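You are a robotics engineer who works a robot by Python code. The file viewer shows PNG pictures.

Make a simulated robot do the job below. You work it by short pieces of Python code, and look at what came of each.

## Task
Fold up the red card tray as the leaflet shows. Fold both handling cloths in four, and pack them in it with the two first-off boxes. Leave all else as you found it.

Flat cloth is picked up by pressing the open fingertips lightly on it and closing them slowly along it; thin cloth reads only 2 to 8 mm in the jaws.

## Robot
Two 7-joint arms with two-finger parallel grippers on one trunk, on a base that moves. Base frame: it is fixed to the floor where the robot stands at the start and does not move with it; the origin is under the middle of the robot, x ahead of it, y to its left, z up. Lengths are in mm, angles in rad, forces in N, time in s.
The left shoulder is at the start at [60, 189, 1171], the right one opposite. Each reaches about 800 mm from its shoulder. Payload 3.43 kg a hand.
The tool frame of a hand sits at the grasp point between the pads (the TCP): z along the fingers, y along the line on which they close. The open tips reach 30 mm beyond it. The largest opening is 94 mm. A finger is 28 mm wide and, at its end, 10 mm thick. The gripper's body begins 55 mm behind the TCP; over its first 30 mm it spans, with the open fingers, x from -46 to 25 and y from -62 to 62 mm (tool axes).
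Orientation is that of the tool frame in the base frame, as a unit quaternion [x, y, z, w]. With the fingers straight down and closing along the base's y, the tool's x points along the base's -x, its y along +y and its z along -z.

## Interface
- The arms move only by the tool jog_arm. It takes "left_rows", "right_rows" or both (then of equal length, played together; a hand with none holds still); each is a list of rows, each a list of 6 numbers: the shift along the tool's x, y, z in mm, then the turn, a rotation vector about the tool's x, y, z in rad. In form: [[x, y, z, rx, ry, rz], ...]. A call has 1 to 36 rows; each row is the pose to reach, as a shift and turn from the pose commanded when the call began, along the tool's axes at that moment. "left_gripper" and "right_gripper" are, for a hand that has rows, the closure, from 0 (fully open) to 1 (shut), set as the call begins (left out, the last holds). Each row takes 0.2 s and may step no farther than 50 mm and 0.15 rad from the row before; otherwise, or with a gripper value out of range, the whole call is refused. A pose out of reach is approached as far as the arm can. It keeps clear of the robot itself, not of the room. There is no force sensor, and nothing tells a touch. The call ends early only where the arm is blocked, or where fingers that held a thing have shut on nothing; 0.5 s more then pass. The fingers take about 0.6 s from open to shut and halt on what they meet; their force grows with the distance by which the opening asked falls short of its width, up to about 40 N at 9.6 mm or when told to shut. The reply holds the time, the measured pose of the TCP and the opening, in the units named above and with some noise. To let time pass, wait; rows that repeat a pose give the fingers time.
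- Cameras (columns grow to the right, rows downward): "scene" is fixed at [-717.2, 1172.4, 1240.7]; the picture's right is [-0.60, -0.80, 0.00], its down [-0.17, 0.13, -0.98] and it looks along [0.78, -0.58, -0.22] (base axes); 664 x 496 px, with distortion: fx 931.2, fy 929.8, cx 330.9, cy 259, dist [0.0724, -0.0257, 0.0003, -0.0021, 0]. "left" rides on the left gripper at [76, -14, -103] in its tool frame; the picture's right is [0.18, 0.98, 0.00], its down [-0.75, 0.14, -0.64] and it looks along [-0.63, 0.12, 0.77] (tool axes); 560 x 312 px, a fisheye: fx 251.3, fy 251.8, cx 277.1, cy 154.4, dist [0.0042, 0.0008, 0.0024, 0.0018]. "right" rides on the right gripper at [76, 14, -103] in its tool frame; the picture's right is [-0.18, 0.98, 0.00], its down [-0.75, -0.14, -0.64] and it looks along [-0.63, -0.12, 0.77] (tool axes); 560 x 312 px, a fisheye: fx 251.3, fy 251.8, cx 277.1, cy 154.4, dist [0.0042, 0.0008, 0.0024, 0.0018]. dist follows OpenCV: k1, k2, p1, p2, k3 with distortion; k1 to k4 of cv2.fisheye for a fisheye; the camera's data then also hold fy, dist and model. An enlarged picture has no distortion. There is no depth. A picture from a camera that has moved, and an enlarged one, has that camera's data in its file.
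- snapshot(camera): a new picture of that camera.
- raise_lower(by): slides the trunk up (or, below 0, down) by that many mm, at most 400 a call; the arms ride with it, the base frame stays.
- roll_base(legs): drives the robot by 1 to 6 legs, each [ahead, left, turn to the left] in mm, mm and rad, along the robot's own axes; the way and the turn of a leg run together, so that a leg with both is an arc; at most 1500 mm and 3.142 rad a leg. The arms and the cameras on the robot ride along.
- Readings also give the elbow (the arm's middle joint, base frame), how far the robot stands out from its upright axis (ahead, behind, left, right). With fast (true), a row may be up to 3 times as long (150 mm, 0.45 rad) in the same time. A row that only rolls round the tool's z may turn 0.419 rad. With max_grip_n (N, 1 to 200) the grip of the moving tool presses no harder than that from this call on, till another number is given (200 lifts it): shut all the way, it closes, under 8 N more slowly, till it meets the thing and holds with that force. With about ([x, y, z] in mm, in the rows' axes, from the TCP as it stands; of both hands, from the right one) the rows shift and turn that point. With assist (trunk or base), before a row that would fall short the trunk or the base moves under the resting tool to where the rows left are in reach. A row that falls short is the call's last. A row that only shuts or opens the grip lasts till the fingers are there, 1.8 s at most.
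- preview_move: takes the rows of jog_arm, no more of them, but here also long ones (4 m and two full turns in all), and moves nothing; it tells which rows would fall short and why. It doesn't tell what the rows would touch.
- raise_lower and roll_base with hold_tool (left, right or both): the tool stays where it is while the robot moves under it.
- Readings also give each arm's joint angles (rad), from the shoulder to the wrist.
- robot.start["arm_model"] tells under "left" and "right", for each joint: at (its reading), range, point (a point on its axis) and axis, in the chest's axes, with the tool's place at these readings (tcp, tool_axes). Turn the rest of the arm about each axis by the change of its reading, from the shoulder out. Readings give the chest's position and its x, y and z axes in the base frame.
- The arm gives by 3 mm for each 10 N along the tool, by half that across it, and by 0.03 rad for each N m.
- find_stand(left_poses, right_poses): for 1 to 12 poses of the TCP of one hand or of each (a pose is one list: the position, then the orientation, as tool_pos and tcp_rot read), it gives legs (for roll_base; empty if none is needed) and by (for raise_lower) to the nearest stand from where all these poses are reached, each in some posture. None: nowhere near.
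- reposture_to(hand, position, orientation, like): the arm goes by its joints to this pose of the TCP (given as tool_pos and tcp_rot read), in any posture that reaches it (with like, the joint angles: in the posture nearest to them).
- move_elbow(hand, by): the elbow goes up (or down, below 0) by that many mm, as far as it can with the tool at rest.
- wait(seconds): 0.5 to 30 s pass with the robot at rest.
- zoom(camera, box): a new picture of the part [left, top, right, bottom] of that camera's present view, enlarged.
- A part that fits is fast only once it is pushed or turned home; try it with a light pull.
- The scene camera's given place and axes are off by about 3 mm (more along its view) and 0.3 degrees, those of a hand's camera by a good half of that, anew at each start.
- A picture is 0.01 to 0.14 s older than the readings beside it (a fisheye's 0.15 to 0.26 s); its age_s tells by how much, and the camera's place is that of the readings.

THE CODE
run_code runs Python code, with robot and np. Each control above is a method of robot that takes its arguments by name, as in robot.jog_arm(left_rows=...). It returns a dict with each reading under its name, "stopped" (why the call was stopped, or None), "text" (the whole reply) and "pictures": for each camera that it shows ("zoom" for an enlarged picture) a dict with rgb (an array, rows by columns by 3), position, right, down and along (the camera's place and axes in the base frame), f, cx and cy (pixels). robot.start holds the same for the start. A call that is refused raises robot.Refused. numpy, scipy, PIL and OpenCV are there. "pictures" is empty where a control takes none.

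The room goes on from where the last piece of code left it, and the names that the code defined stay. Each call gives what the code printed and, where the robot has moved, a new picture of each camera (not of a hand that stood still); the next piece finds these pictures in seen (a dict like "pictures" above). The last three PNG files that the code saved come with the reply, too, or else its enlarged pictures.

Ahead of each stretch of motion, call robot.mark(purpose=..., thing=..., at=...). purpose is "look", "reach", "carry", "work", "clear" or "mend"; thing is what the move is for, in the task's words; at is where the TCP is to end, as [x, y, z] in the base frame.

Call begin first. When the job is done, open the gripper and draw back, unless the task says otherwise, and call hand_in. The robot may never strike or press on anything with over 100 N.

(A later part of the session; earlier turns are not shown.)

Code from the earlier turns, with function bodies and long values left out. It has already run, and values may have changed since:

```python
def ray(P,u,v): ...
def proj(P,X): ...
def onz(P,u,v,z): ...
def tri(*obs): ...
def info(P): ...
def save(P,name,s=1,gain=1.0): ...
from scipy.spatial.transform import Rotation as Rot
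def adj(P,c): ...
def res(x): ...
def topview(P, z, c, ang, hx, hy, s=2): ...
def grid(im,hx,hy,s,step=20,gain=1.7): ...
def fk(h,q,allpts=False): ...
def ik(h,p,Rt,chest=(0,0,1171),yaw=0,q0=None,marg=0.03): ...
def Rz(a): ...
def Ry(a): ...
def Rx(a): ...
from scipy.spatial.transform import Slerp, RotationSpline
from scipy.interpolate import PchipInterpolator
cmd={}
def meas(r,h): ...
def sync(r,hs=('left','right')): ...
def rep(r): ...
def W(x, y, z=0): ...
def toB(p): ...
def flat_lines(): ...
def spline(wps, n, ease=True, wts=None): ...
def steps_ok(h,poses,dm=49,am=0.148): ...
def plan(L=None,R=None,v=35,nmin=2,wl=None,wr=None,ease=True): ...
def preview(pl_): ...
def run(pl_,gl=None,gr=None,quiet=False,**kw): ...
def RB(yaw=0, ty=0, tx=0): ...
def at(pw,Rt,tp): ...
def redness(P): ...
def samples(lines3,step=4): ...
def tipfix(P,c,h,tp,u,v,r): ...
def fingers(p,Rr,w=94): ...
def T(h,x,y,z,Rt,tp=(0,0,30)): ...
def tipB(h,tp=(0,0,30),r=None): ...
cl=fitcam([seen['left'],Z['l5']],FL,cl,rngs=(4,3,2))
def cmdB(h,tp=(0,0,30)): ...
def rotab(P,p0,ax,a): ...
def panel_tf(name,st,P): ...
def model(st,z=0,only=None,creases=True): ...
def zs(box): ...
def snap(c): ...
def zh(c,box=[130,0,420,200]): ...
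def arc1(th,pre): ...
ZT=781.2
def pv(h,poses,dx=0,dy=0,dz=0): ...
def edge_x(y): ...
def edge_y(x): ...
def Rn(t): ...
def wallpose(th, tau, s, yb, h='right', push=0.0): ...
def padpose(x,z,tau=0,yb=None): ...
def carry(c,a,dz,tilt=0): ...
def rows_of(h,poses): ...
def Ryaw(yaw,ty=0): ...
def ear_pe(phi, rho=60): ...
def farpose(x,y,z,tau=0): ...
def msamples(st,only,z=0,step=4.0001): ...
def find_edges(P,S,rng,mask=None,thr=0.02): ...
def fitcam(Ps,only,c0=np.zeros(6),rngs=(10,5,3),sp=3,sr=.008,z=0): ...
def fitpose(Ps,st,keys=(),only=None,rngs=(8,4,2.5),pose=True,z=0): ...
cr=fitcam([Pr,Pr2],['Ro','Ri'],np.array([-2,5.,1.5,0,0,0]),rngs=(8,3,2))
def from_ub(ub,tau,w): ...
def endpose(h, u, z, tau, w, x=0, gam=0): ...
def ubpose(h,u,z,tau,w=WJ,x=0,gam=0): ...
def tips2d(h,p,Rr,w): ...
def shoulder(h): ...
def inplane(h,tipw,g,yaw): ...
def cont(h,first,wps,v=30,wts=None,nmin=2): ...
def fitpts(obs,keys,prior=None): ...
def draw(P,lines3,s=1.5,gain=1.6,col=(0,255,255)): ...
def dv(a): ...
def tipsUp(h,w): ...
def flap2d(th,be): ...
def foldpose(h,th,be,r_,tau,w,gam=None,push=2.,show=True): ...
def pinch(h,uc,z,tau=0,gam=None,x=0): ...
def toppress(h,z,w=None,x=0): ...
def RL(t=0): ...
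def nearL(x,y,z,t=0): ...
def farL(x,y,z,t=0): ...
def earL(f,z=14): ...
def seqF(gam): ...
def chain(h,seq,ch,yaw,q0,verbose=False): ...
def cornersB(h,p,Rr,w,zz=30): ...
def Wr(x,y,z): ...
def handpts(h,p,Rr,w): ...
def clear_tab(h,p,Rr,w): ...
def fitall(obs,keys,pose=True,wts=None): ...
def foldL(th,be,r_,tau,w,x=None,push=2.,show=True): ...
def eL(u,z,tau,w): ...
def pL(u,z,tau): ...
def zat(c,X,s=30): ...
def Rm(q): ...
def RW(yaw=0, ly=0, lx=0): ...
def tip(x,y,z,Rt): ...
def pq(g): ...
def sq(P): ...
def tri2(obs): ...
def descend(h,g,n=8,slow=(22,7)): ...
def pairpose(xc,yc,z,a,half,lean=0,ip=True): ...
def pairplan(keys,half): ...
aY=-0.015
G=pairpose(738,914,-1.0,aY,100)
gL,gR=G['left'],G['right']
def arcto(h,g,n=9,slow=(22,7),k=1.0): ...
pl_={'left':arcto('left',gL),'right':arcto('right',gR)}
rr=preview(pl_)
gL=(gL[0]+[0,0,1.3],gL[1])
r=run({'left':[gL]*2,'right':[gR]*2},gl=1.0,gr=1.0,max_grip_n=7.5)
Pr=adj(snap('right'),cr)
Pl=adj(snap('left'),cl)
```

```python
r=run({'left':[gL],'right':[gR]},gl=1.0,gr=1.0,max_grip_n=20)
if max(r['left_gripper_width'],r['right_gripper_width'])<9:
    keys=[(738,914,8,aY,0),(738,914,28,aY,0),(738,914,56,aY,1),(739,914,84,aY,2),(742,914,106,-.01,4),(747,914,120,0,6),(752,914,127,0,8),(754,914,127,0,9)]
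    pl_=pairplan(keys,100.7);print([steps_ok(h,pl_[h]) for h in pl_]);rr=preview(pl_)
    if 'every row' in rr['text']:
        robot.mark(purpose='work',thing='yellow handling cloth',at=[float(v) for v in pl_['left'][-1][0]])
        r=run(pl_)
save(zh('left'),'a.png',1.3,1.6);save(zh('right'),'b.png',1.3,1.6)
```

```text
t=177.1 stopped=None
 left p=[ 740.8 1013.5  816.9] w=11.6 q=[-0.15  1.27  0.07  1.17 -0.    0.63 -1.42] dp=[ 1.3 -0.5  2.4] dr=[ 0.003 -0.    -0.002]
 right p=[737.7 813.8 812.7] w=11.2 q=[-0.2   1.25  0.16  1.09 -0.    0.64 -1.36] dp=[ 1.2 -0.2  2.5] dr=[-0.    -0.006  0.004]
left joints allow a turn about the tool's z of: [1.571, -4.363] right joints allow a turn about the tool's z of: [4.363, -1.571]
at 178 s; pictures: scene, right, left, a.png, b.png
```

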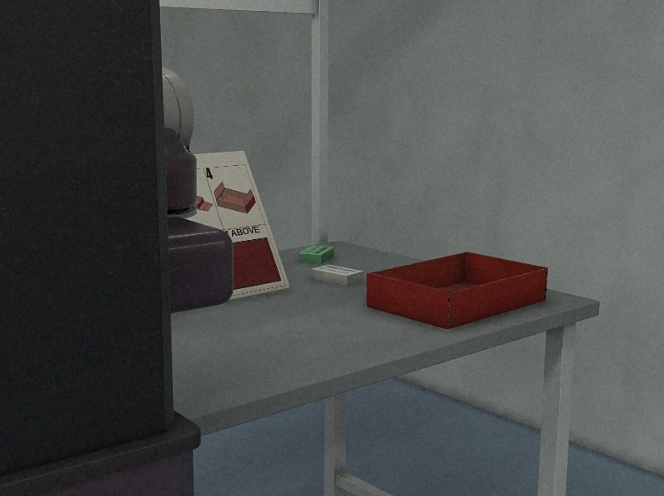

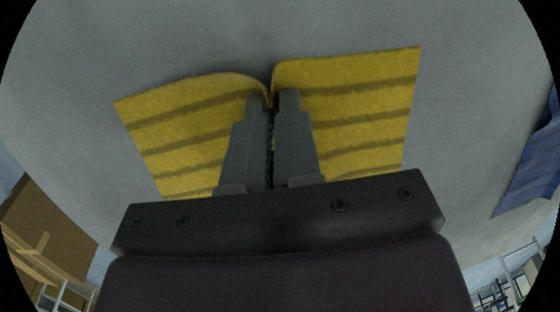

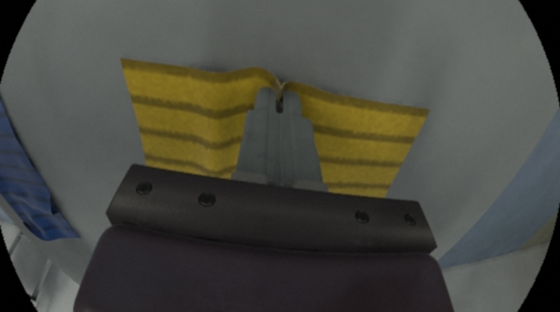

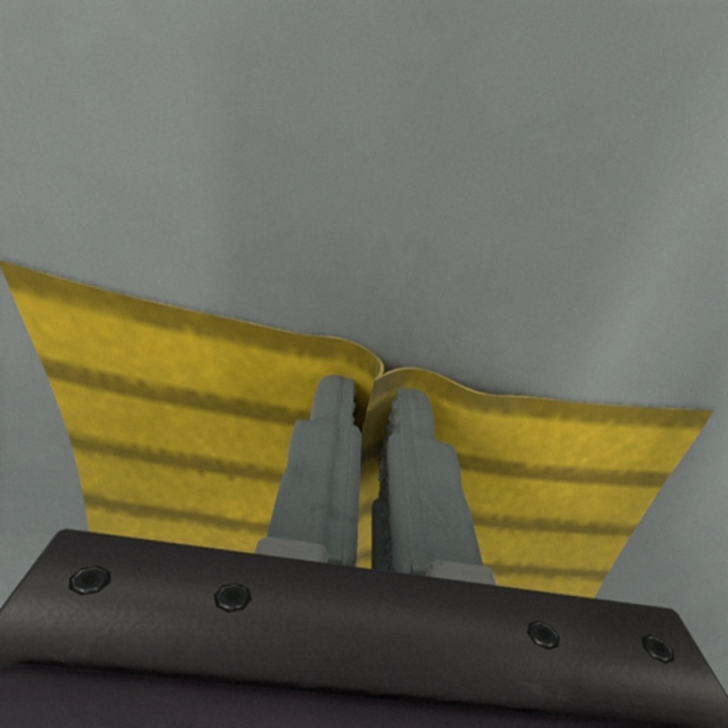

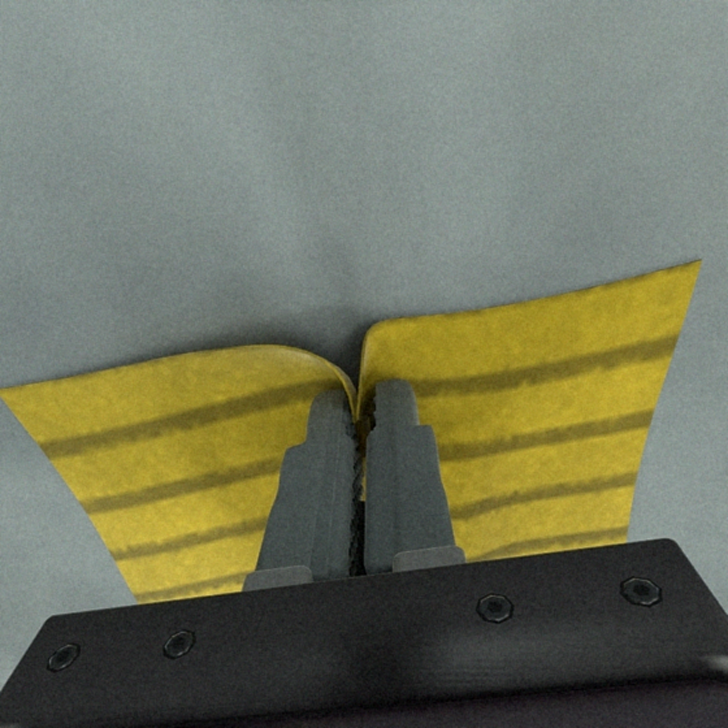

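```python
keys=[(738,914,0,aY,0),(738,914,8,aY,0),(738,914,28,aY,0),(738,914,56,aY,1),(739,914,84,aY,2),(742,914,106,-.01,4),(747,914,120,0,6),(752,914,127,0,8),(754,914,127,0,9)]
pl_=pairplan(keys,100.7);print([steps_ok(h,pl_[h]) for h in pl_]);rr=preview(pl_)
if 'every row' in rr['text']:
    robot.mark(purpose='work',thing='yellow handling cloth',at=[float(v) for v in pl_['left'][-1][0]])
    r=run(pl_)
save(zh('left'),'a.png',1.3,1.6);save(zh('right'),'b.png',1.3,1.6)
```

```text
[True, True]
preview: every row is in reach
t=179.9 stopped=None
 left p=[ 750.2 1016.   940.3] w=2.0 q=[-0.14  0.89  0.1   1.44  0.    0.55 -1.42] dp=[ 0.8  0.6 -0.5] dr=[-0.001 -0.    -0.   ]
 right p=[750.4 812.  937.2] w=2.0 q=[-0.19  0.87  0.2   1.35  0.    0.57 -1.38] dp=[ 1.  -0.4 -0.6] dr=[0.001 0.    0.   ]
left joints allow a turn about the tool's z of: [1.571, -4.363] right joints allow a turn about the tool's z of: [4.363, -1.571]
at 180 s; pictures: scene, right, left, a.png, b.png
```

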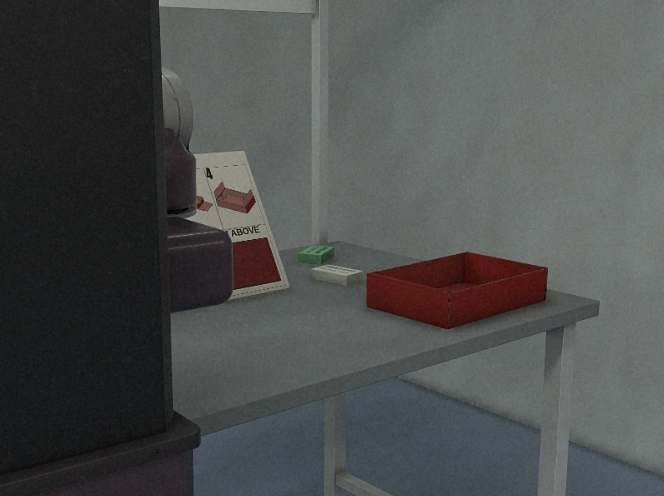

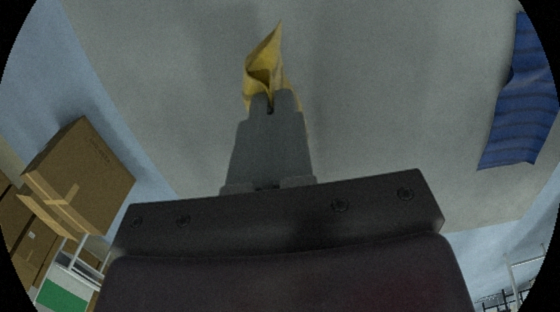

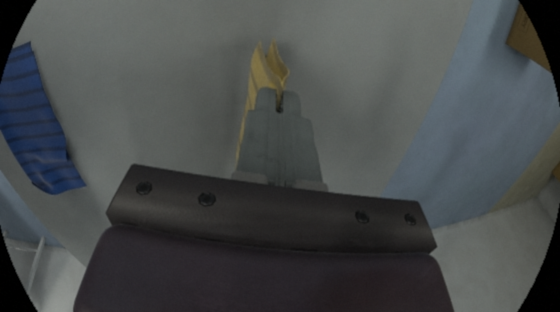

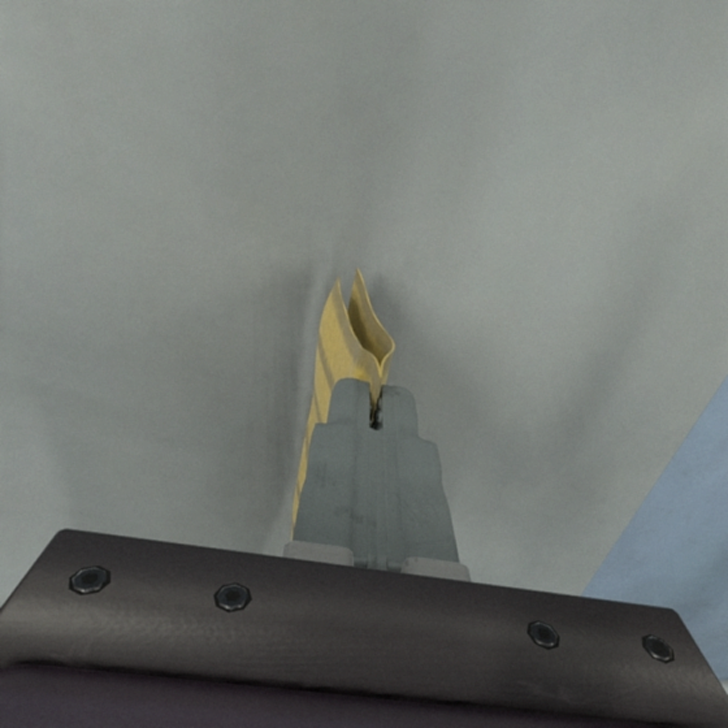

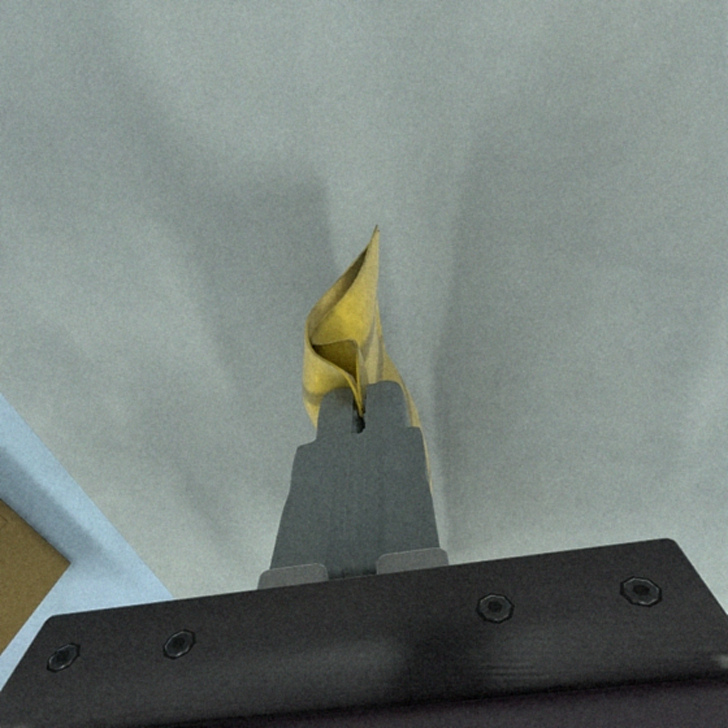

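```python
keys=[(x+226,914,z,0,l) for x,z,l in[(524,118,12),(514,106,16),(499,91,20),(481,75,24),(462,59,28),(443,44,31),(424,31,34),(407,22,37),(394,18,38),(388,17,38)]]
pl_=pairplan(keys,101);print([steps_ok(h,pl_[h]) for h in pl_]);rr=preview(pl_)
if 'every row' in rr['text']:
    robot.mark(purpose='work',thing='yellow handling cloth',at=[float(v) for v in pl_['left'][-1][0]])
    r=run(pl_)
    save(zh('left'),'a.png',1.3,1.6);save(zh('right'),'b.png',1.3,1.6)
```

```text
[True, True]
preview: every row is in reach
t=184.1 stopped=None
 left p=[ 596.  1018.   824.9] w=2.0 q=[-0.2   0.86  0.61  1.98 -0.   -0.97 -1.36] dp=[ 0.1 -0.9  0.1] dr=[-0.002  0.003 -0.001]
 right p=[595.7 808.7 822.1] w=2.4 q=[-0.26  0.76  0.79  1.83 -0.   -0.9  -1.32] dp=[-0.4  0.4  0.3] dr=[0.    0.    0.005]
left joints allow a turn about the tool's z of: [1.571, -4.363] right joints allow a turn about the tool's z of: [4.189, -1.571]
at 185 s; pictures: scene, right, left, a.png, b.png
```

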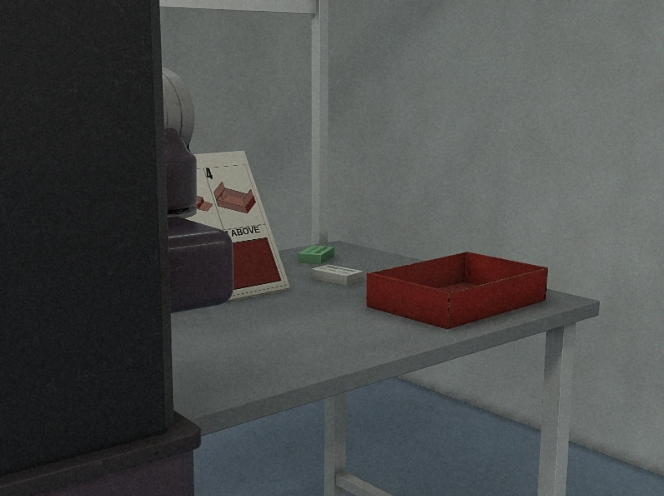

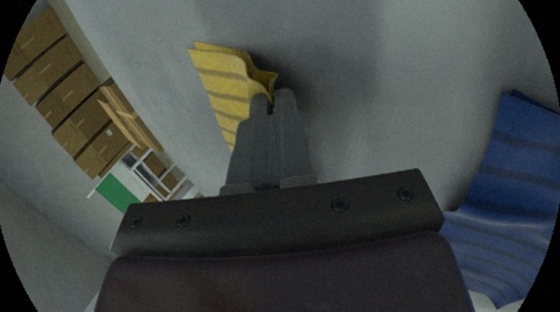

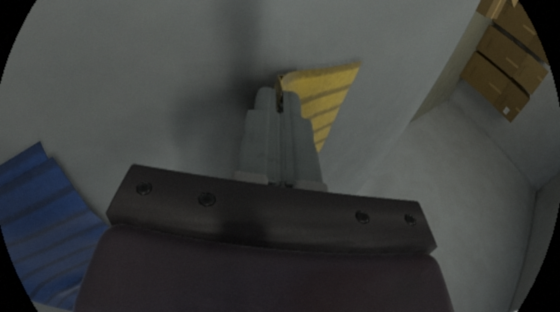

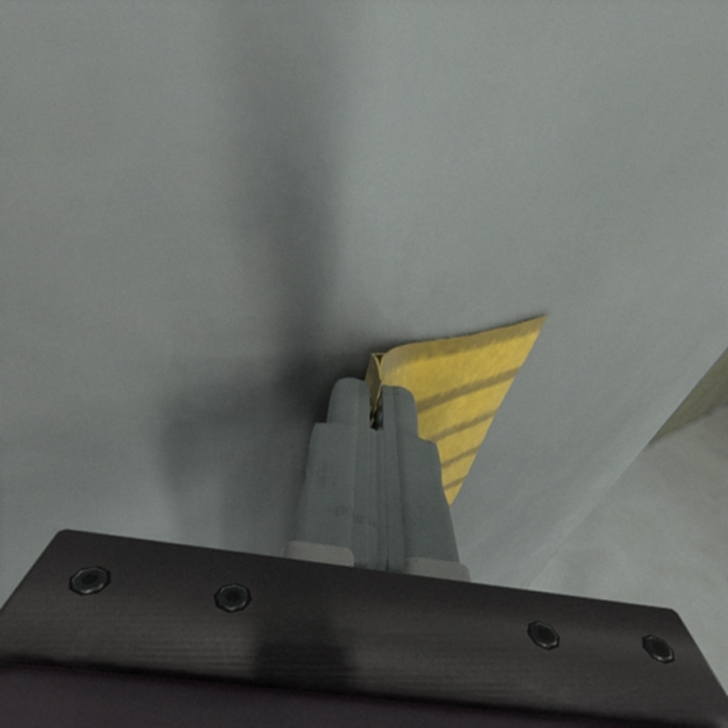

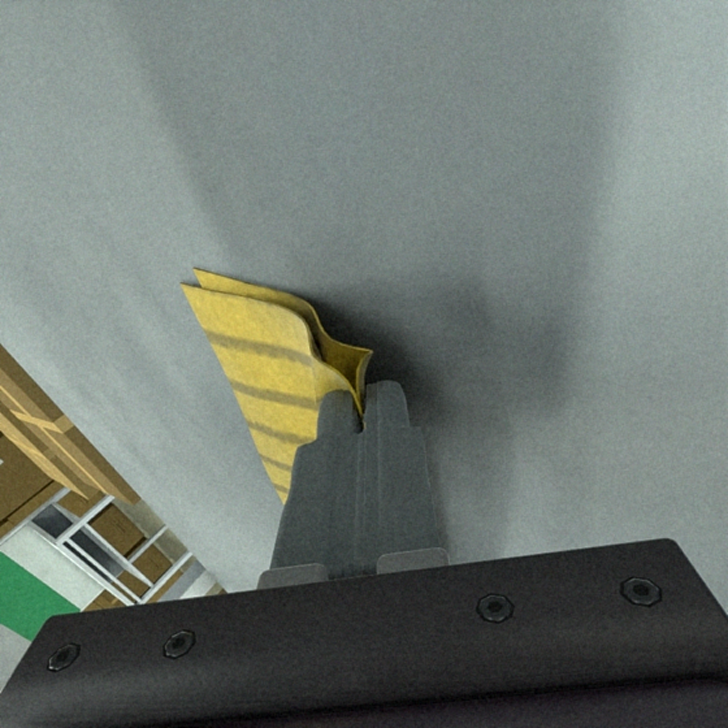

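```python
keys=[(612,914,18,0,38,101),(602,914,19,0,38,101),(586,914,25,0,37,101)]
L=[pairpose(*k_[:4],k_[5],k_[4]) for k_ in keys];pl_={h:[l[h] for l in L] for h in('left','right')}
n=12
pa=PchipInterpolator([0,2,6,n],np.array([[586,1015,ZT+28],[576,1012,ZT+72],[600,975,ZT+122],[648,920,ZT+115]]))
pb=PchipInterpolator([0,2,6,n],np.array([[586,813,ZT+25],[570,808,ZT+72],[535,780,ZT+135],[490,755,ZT+150]]))
for i in range(1,n+1):
    f=np.interp(i,[0,1,n],[0,.04,1]);g=np.interp(i,[0,9],[37,0])
    pl_['left'].append(inplane('left',pa(i),g,-np.pi/2*(1-f)));pl_['right'].append(inplane('right',pb(i),g,np.pi/2*(1-f)+.07*f))
print([steps_ok(h,pl_[h]) for h in pl_])
def maxstep(h,ps):
    prev=cmd[h];o=[]
    for p,Rr in ps:
        o.append((np.linalg.norm(p-prev[0]),Rot.from_matrix(prev[1].T@Rr).magnitude()));prev=(p,Rr)
    return np.max(o,0).round(3)
print(maxstep('left',pl_['left']),maxstep('right',pl_['right']))
```

```text
[False, False]
[26.012  0.156] [27.177  0.149]
at 185 s; pictures: none, as the robot has not moved
```

```python
pl_={h:[l[h] for l in L] for h in('left','right')}
n=13
pa=PchipInterpolator([0,2,6,n],np.array([[586,1015,ZT+28],[576,1012,ZT+72],[598,978,ZT+122],[648,920,ZT+115]]))
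pb=PchipInterpolator([0,2,6,n],np.array([[586,813,ZT+25],[570,808,ZT+72],[535,780,ZT+135],[490,755,ZT+150]]))
for i in range(1,n+1):
    f=np.interp(i,[0,1,n],[0,.04,1]);g=np.interp(i,[0,11],[37,0])
    pl_['left'].append(inplane('left',pa(i),g,-np.pi/2*(1-f)));pl_['right'].append(inplane('right',pb(i),g,np.pi/2*(1-f)+.07*f))
ok=all(steps_ok(h,pl_[h]) for h in pl_);print(ok);rr=preview(pl_)
if ok and 'every row' in rr['text']:
    robot.mark(purpose='reach',thing='yellow handling cloth',at=[float(v) for v in pl_['left'][-1][0]])
    r=run(pl_,gl=1-26/94,gr=1-26/94)
    ZL=adj(zh('left',[100,0,450,220]),cl);ZR=adj(zh('right',[430,0,560,260]),cr)
    save(ZL,'a.png',1.5,1.6);save(ZR,'b.png',1.5,1.6)
    save(np.hstack([topview(ZL,ZT+2,(560,910),0,220,170,1.8),topview(ZR,ZT+2,(560,910),0,220,170,1.8)]),'c.png',1,1.5)
```

```text
True
preview: every row is in reach
t=191.0 stopped=None
 left p=[648.5 919.8 925.8] w=26.0 q=[-0.4   0.84  0.09  1.66  0.    0.56  0.41] dp=[ 0.5 -0.2 -0.4] dr=[-0.002  0.002  0.006]
 right p=[490.3 754.6 960.9] w=26.4 q=[-0.17  0.28  0.38  2.3  -0.02  0.17  0.12] dp=[ 0.3 -0.4 -0.3] dr=[-0.004 -0.002 -0.004]
left joints allow a turn about the tool's z of: [3.316, -2.618] right joints allow a turn about the tool's z of: [2.793, -2.967]
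at 191 s; pictures: scene, right, left, a.png, b.png, c.png
```

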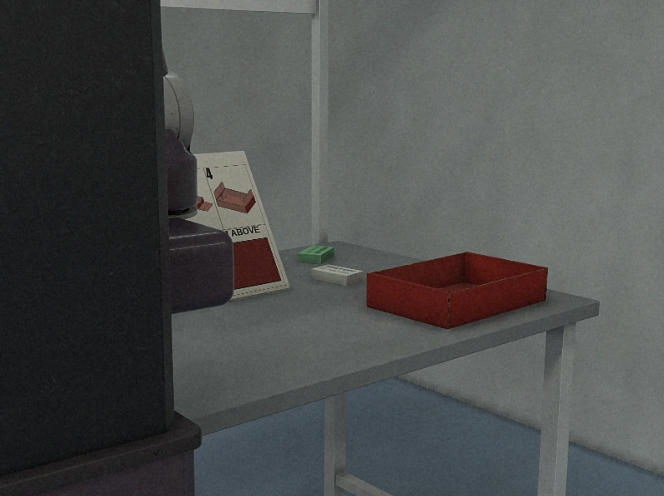

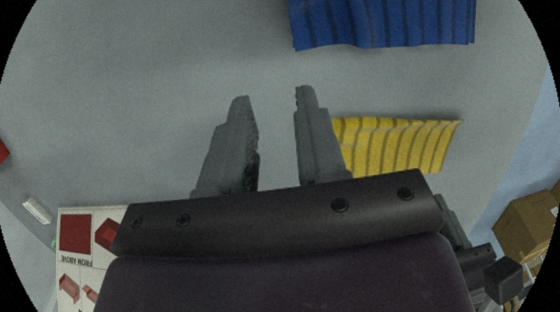

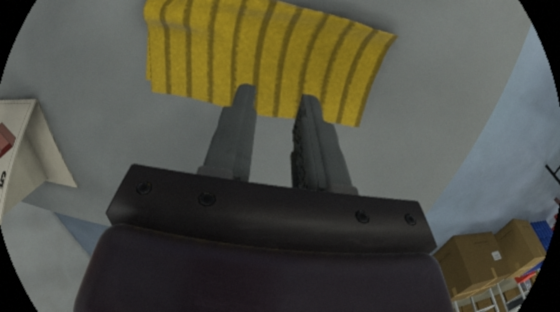

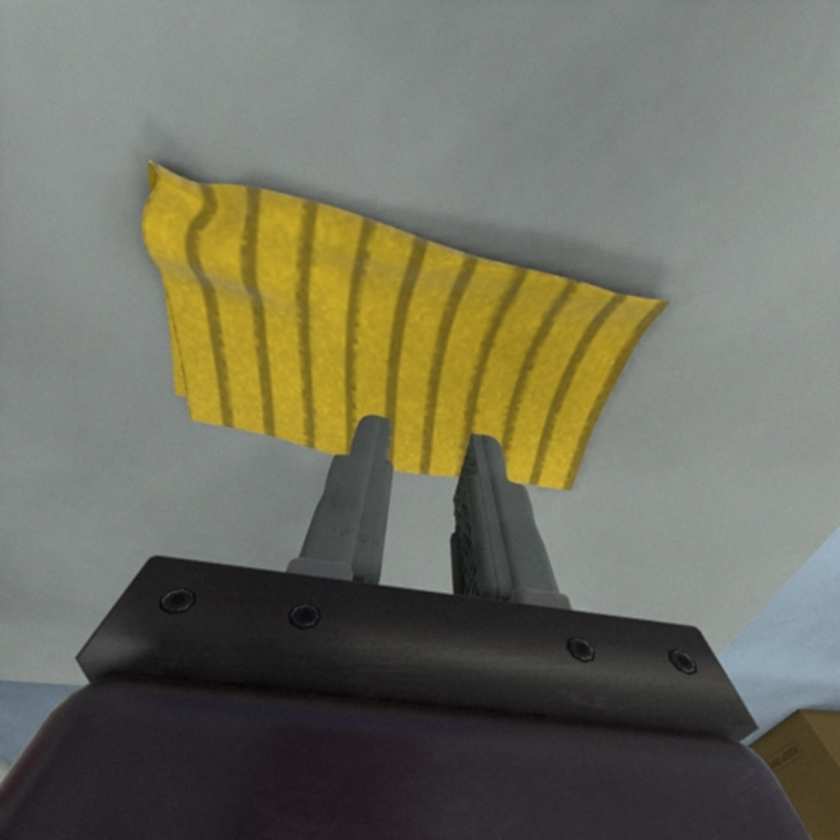

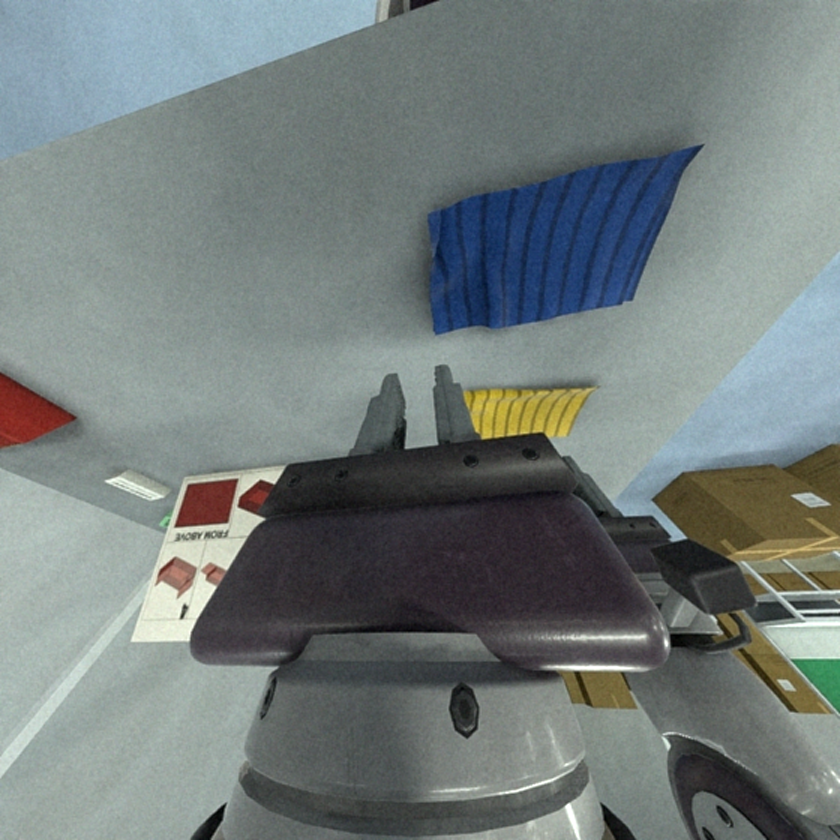

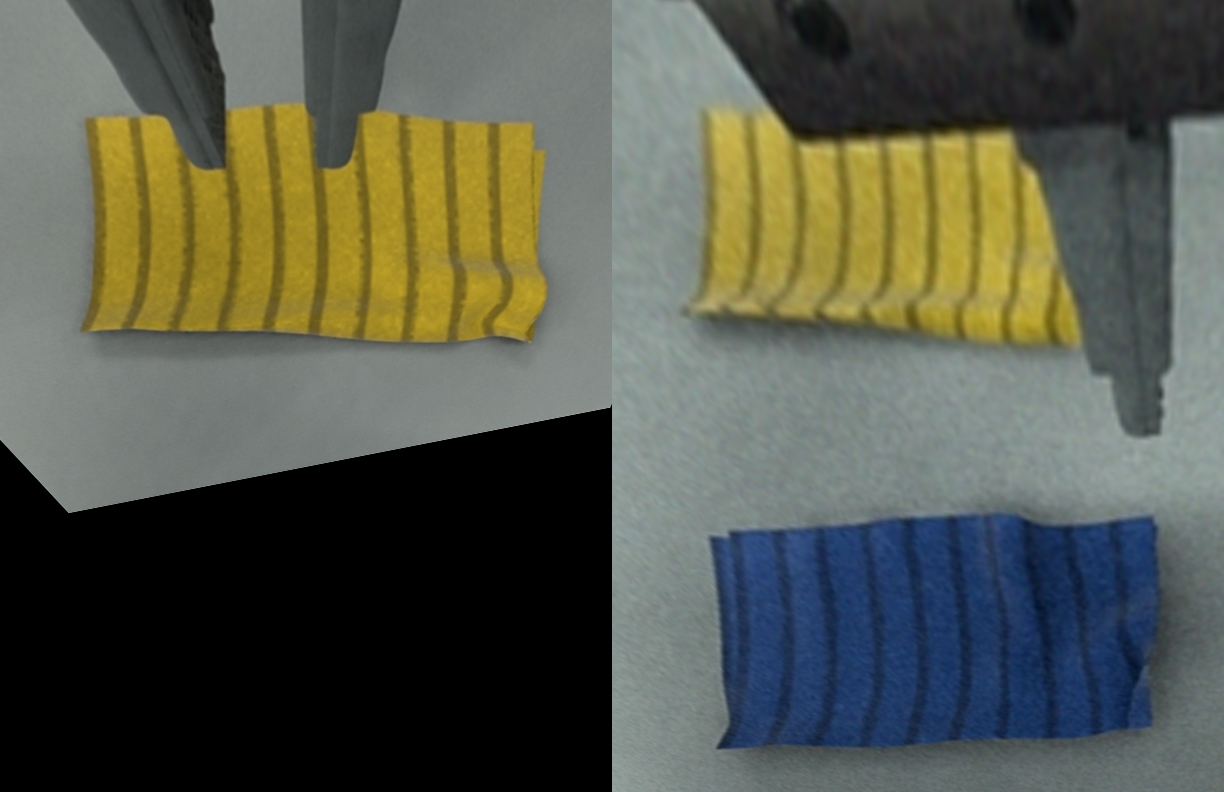

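```python
gL=tip(653,907.5,3.0,RW(-0.005))
ps=descend('left',gL,n=6,slow=(20,7));print(steps_ok('left',ps))
robot.mark(purpose='reach',thing='yellow handling cloth',at=[float(v) for v in gL[0]])
r=run({'left':ps},gl=1-66/94)
Z0=adj(zh('left',[100,0,450,220]),cl)
robot.mark(purpose='work',thing='yellow handling cloth',at=[float(v) for v in gL[0]])
r=run({'left':[gL]*2},gl=1.0,max_grip_n=7.5)
Z1=adj(zh('left',[100,0,450,220]),cl)
save(Z0,'a.png',1.5,1.6);save(Z1,'b.png',1.5,1.6)
save(np.hstack([topview(Z0,ZT+2,(660,908),0,100,170,1.8),topview(Z1,ZT+2,(660,908),0,100,170,1.8)]),'c.png',1,1.5)
```

```text
True
t=192.7 stopped=None
 left p=[654.1 907.3 816.6] w=66.0 q=[-0.42  1.13  0.13  1.45  0.    0.43  0.42] dp=[ 1.1 -0.2  2.4] dr=[0.    0.    0.001]
 right p=[490.1 754.4 961. ] w=26.4 q=[-0.17  0.28  0.38  2.3  -0.02  0.17  0.11] dp=[ 0.1 -0.6 -0.2] dr=[-0.004 -0.004  0.   ]
left joints allow a turn about the tool's z of: [3.316, -2.618]
t=197.2 stopped=None
 left p=[654.4 906.3 816.9] w=11.6 q=[-0.42  1.13  0.14  1.45  0.    0.43  0.42] dp=[ 1.4 -1.2  2.7] dr=[-0.    -0.002  0.001]
 right p=[490.2 754.2 961.1] w=26.4 q=[-0.17  0.28  0.38  2.3  -0.02  0.18  0.11] dp=[ 0.2 -0.8 -0.1] dr=[-0.004 -0.004  0.   ]
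left joints allow a turn about the tool's z of: [3.316, -2.618]
at 197 s; pictures: scene, left, a.png, b.png, c.png
```

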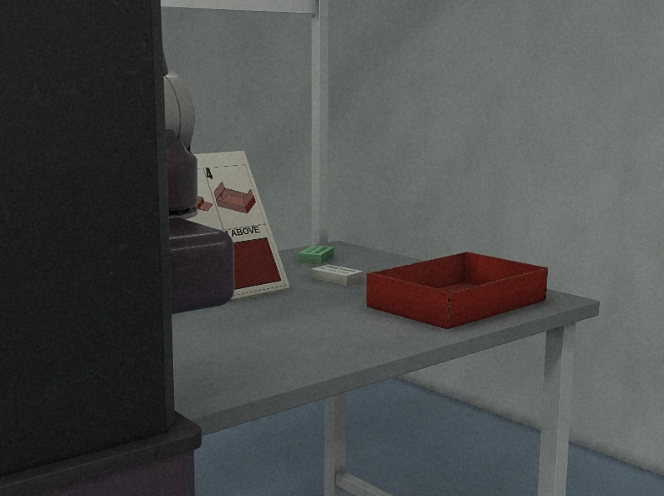

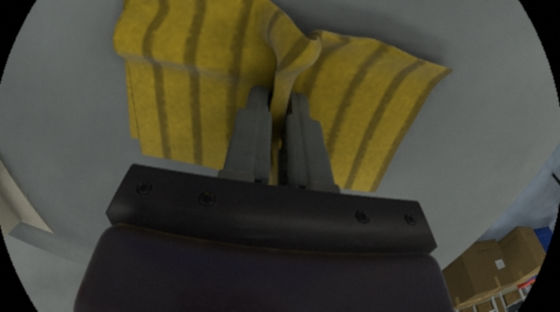

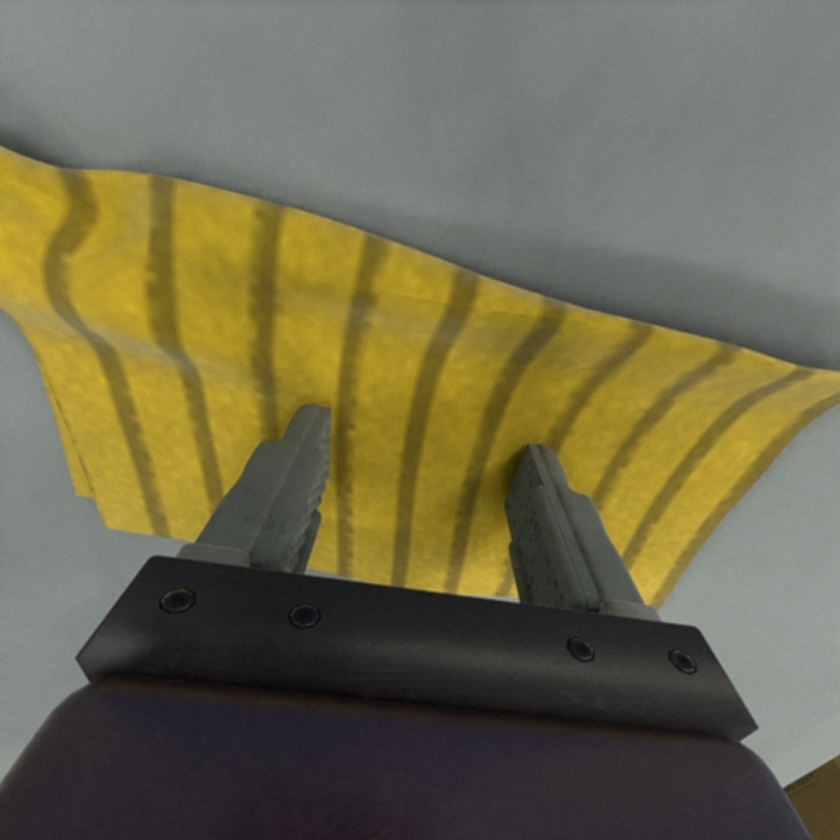

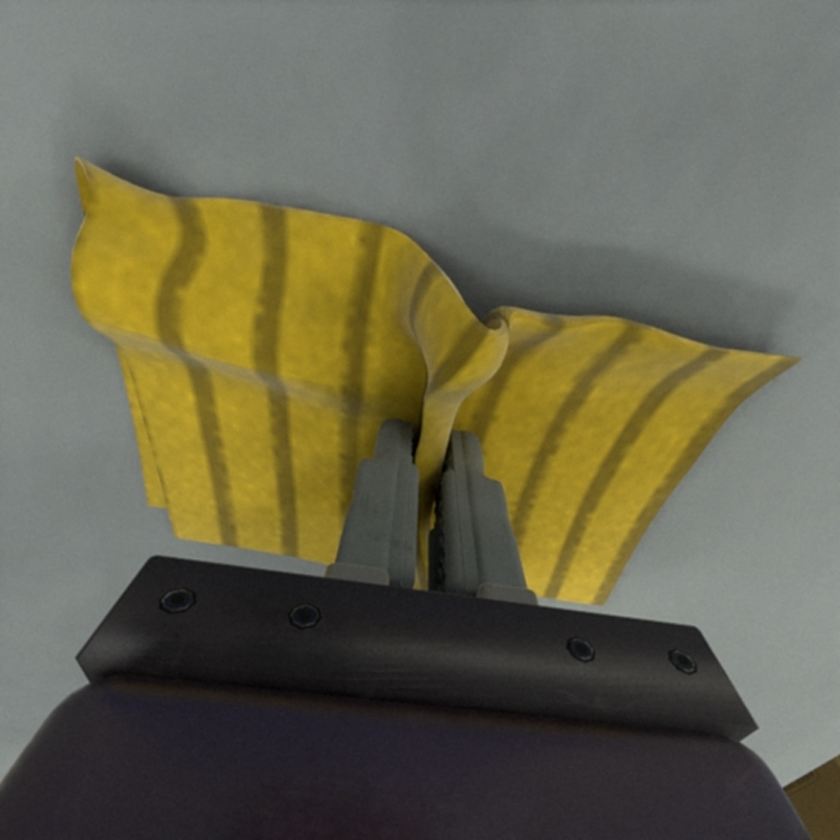

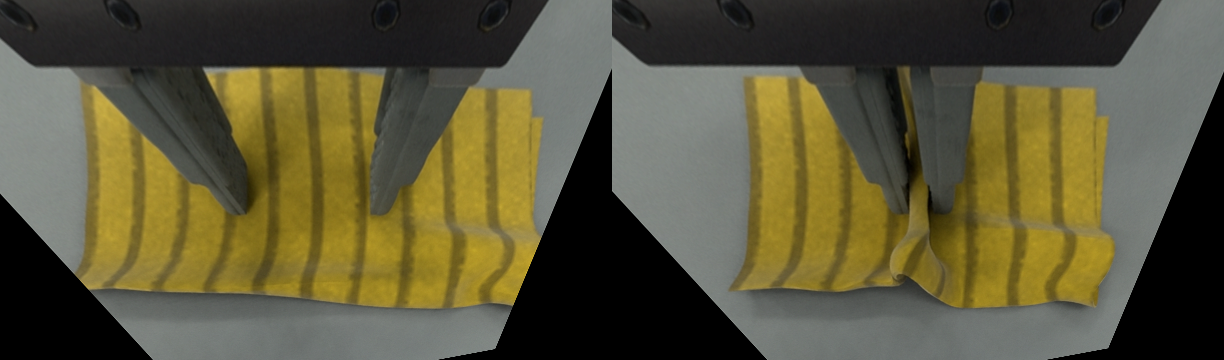

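```python
zs_=[3,4,12,30,56,84,110,134,154,170,182,190,195,197]
n=len(zs_)
fy=np.array([0,0,0,0,0,0,.02,.09,.22,.42,.63,.82,.95,1])
psL=[tip(653-30*f,907.5+165*f,z,RW(0)) for z,f in zip(zs_,fy)]
pr0,Rr0=cmd['right'];gR=tip(436,897,105,RW(0.07))
fr=np.array([0,0,0,0,0,0,.02,.09,.22,.42,.63,.82,.95,1])
psR=[(pr0+f*(gR[0]-pr0),gR[1]) for f in fr]
pl_={'left':psL,'right':psR};ok=all(steps_ok(h,pl_[h]) for h in pl_);print(ok);rr=preview(pl_)
if ok and 'every row' in rr['text']:
    robot.mark(purpose='work',thing='yellow handling cloth',at=[float(v) for v in psL[-1][0]])
    r=run(pl_,gl=1.0,max_grip_n=20)
    ZL=adj(zh('left',[100,0,450,220]),cl);ZR=adj(zh('right',[430,0,560,260]),cr);ZR2=adj(zh('right',[100,0,450,220]),cr)
    save(ZL,'a.png',1.5,1.6);save(ZR,'b.png',1.5,1.6)
    save(topview(ZR2,ZT+2,(430,897),0,110,170,2.5),'c.png',1,1.5)
```

```text
True
preview: right hand would fall short: row 12, 13, 14 (row 12: the arm would meet the robot's body; short by 20.0 mm and 0.0 rad; the last pose is in reach with the trunk moved by -100.0 mm; with assist the robot looks for a place from which the rows are in reach)
at 197 s; pictures: scene
```

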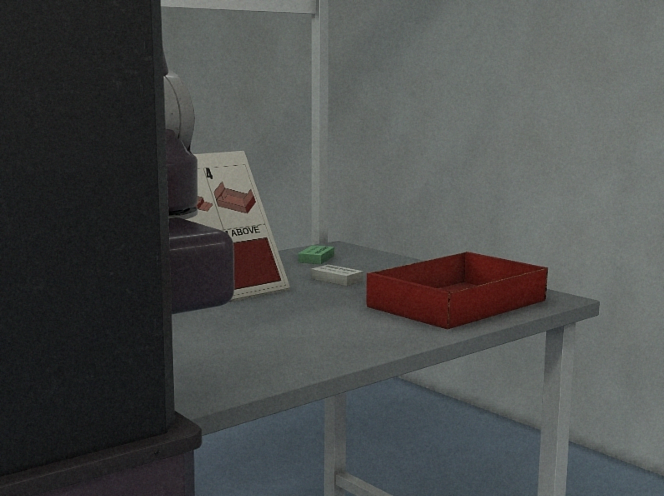

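```python
robot.mark(purpose='work',thing='yellow handling cloth',at=[float(v) for v in psL[-1][0]])
r=run({'left':psL},gl=1.0,max_grip_n=20)
ZL=adj(zh('left',[100,0,450,220]),cl);ZR=adj(zh('right',[430,0,560,300]),cr)
save(ZL,'a.png',1.5,1.6);save(ZR,'b.png',1.8,1.6)
```

```text
t=200.6 stopped=None
 left p=[ 623.7 1072.6 1008.2] w=2.8 q=[-0.05  0.49  0.14  1.91 -0.    0.6   0.06] dp=[0.7 0.1 0. ] dr=[ 0.002  0.    -0.002]
 right p=[490.6 754.9 961.1] w=26.4 q=[-0.17  0.28  0.38  2.3  -0.02  0.18  0.11] dp=[ 0.6 -0.1 -0.1] dr=[-0.004 -0.002  0.   ]
left joints allow a turn about the tool's z of: [2.967, -2.967]
at 201 s; pictures: scene, left, a.png, b.png
```

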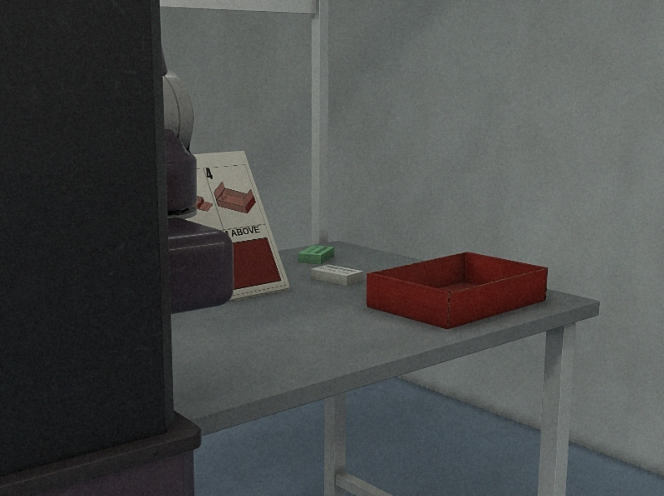

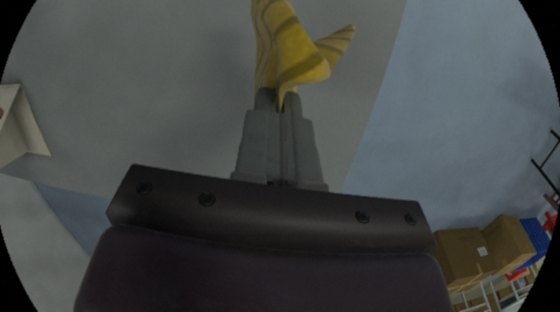

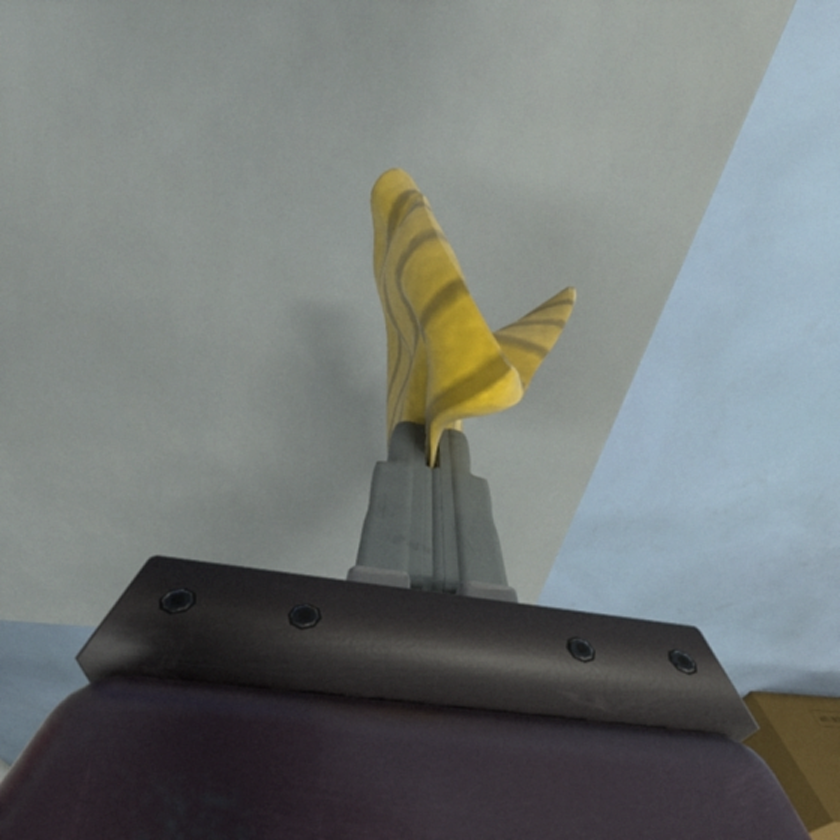

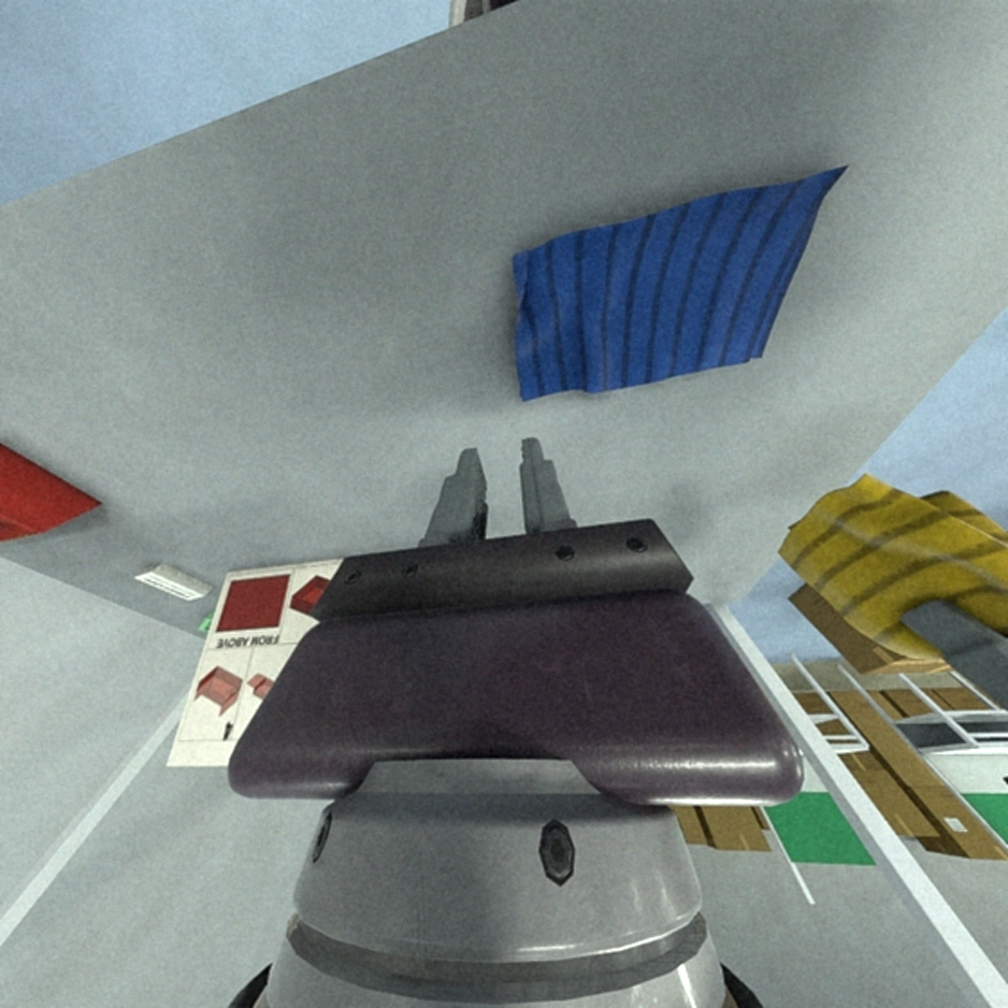

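```python
robot.mark(purpose='reach',thing='blue handling cloth',at=[430.,896.,810.])
r=robot.roll_base(legs=[[-115,0,0]]);rep(r);print(r['chest position']);sync(r)
ZR=adj(zh('right',[430,0,560,300]),cr);Pr=adj(snap('right'),cr)
save(np.hstack([topview(ZR,ZT+3,(430,897),0,100,160,2),topview(Pr,ZT+3,(430,897),0,100,160,2)]),'c.png',1,1.5);save(ZR,'b.png',1.8,1.6)
```

```text
t=202.6 stopped=None
 left p=[ 511.8 1072.1 1007.7] w=2.8 q=[-0.05  0.5   0.14  1.9  -0.    0.6   0.06] dp=[-111.2   -0.4   -0.5] dr=[ 0.002  0.002 -0.006]
 right p=[377.8 755.1 960.6] w=26.4 q=[-0.17  0.28  0.38  2.3  -0.02  0.18  0.11] dp=[-112.2    0.1   -0.6] dr=[-0.004 -0.002 -0.002]
[71.5, 906.6, 1170.1]
at 203 s; pictures: scene, right, left, c.png, b.png
```

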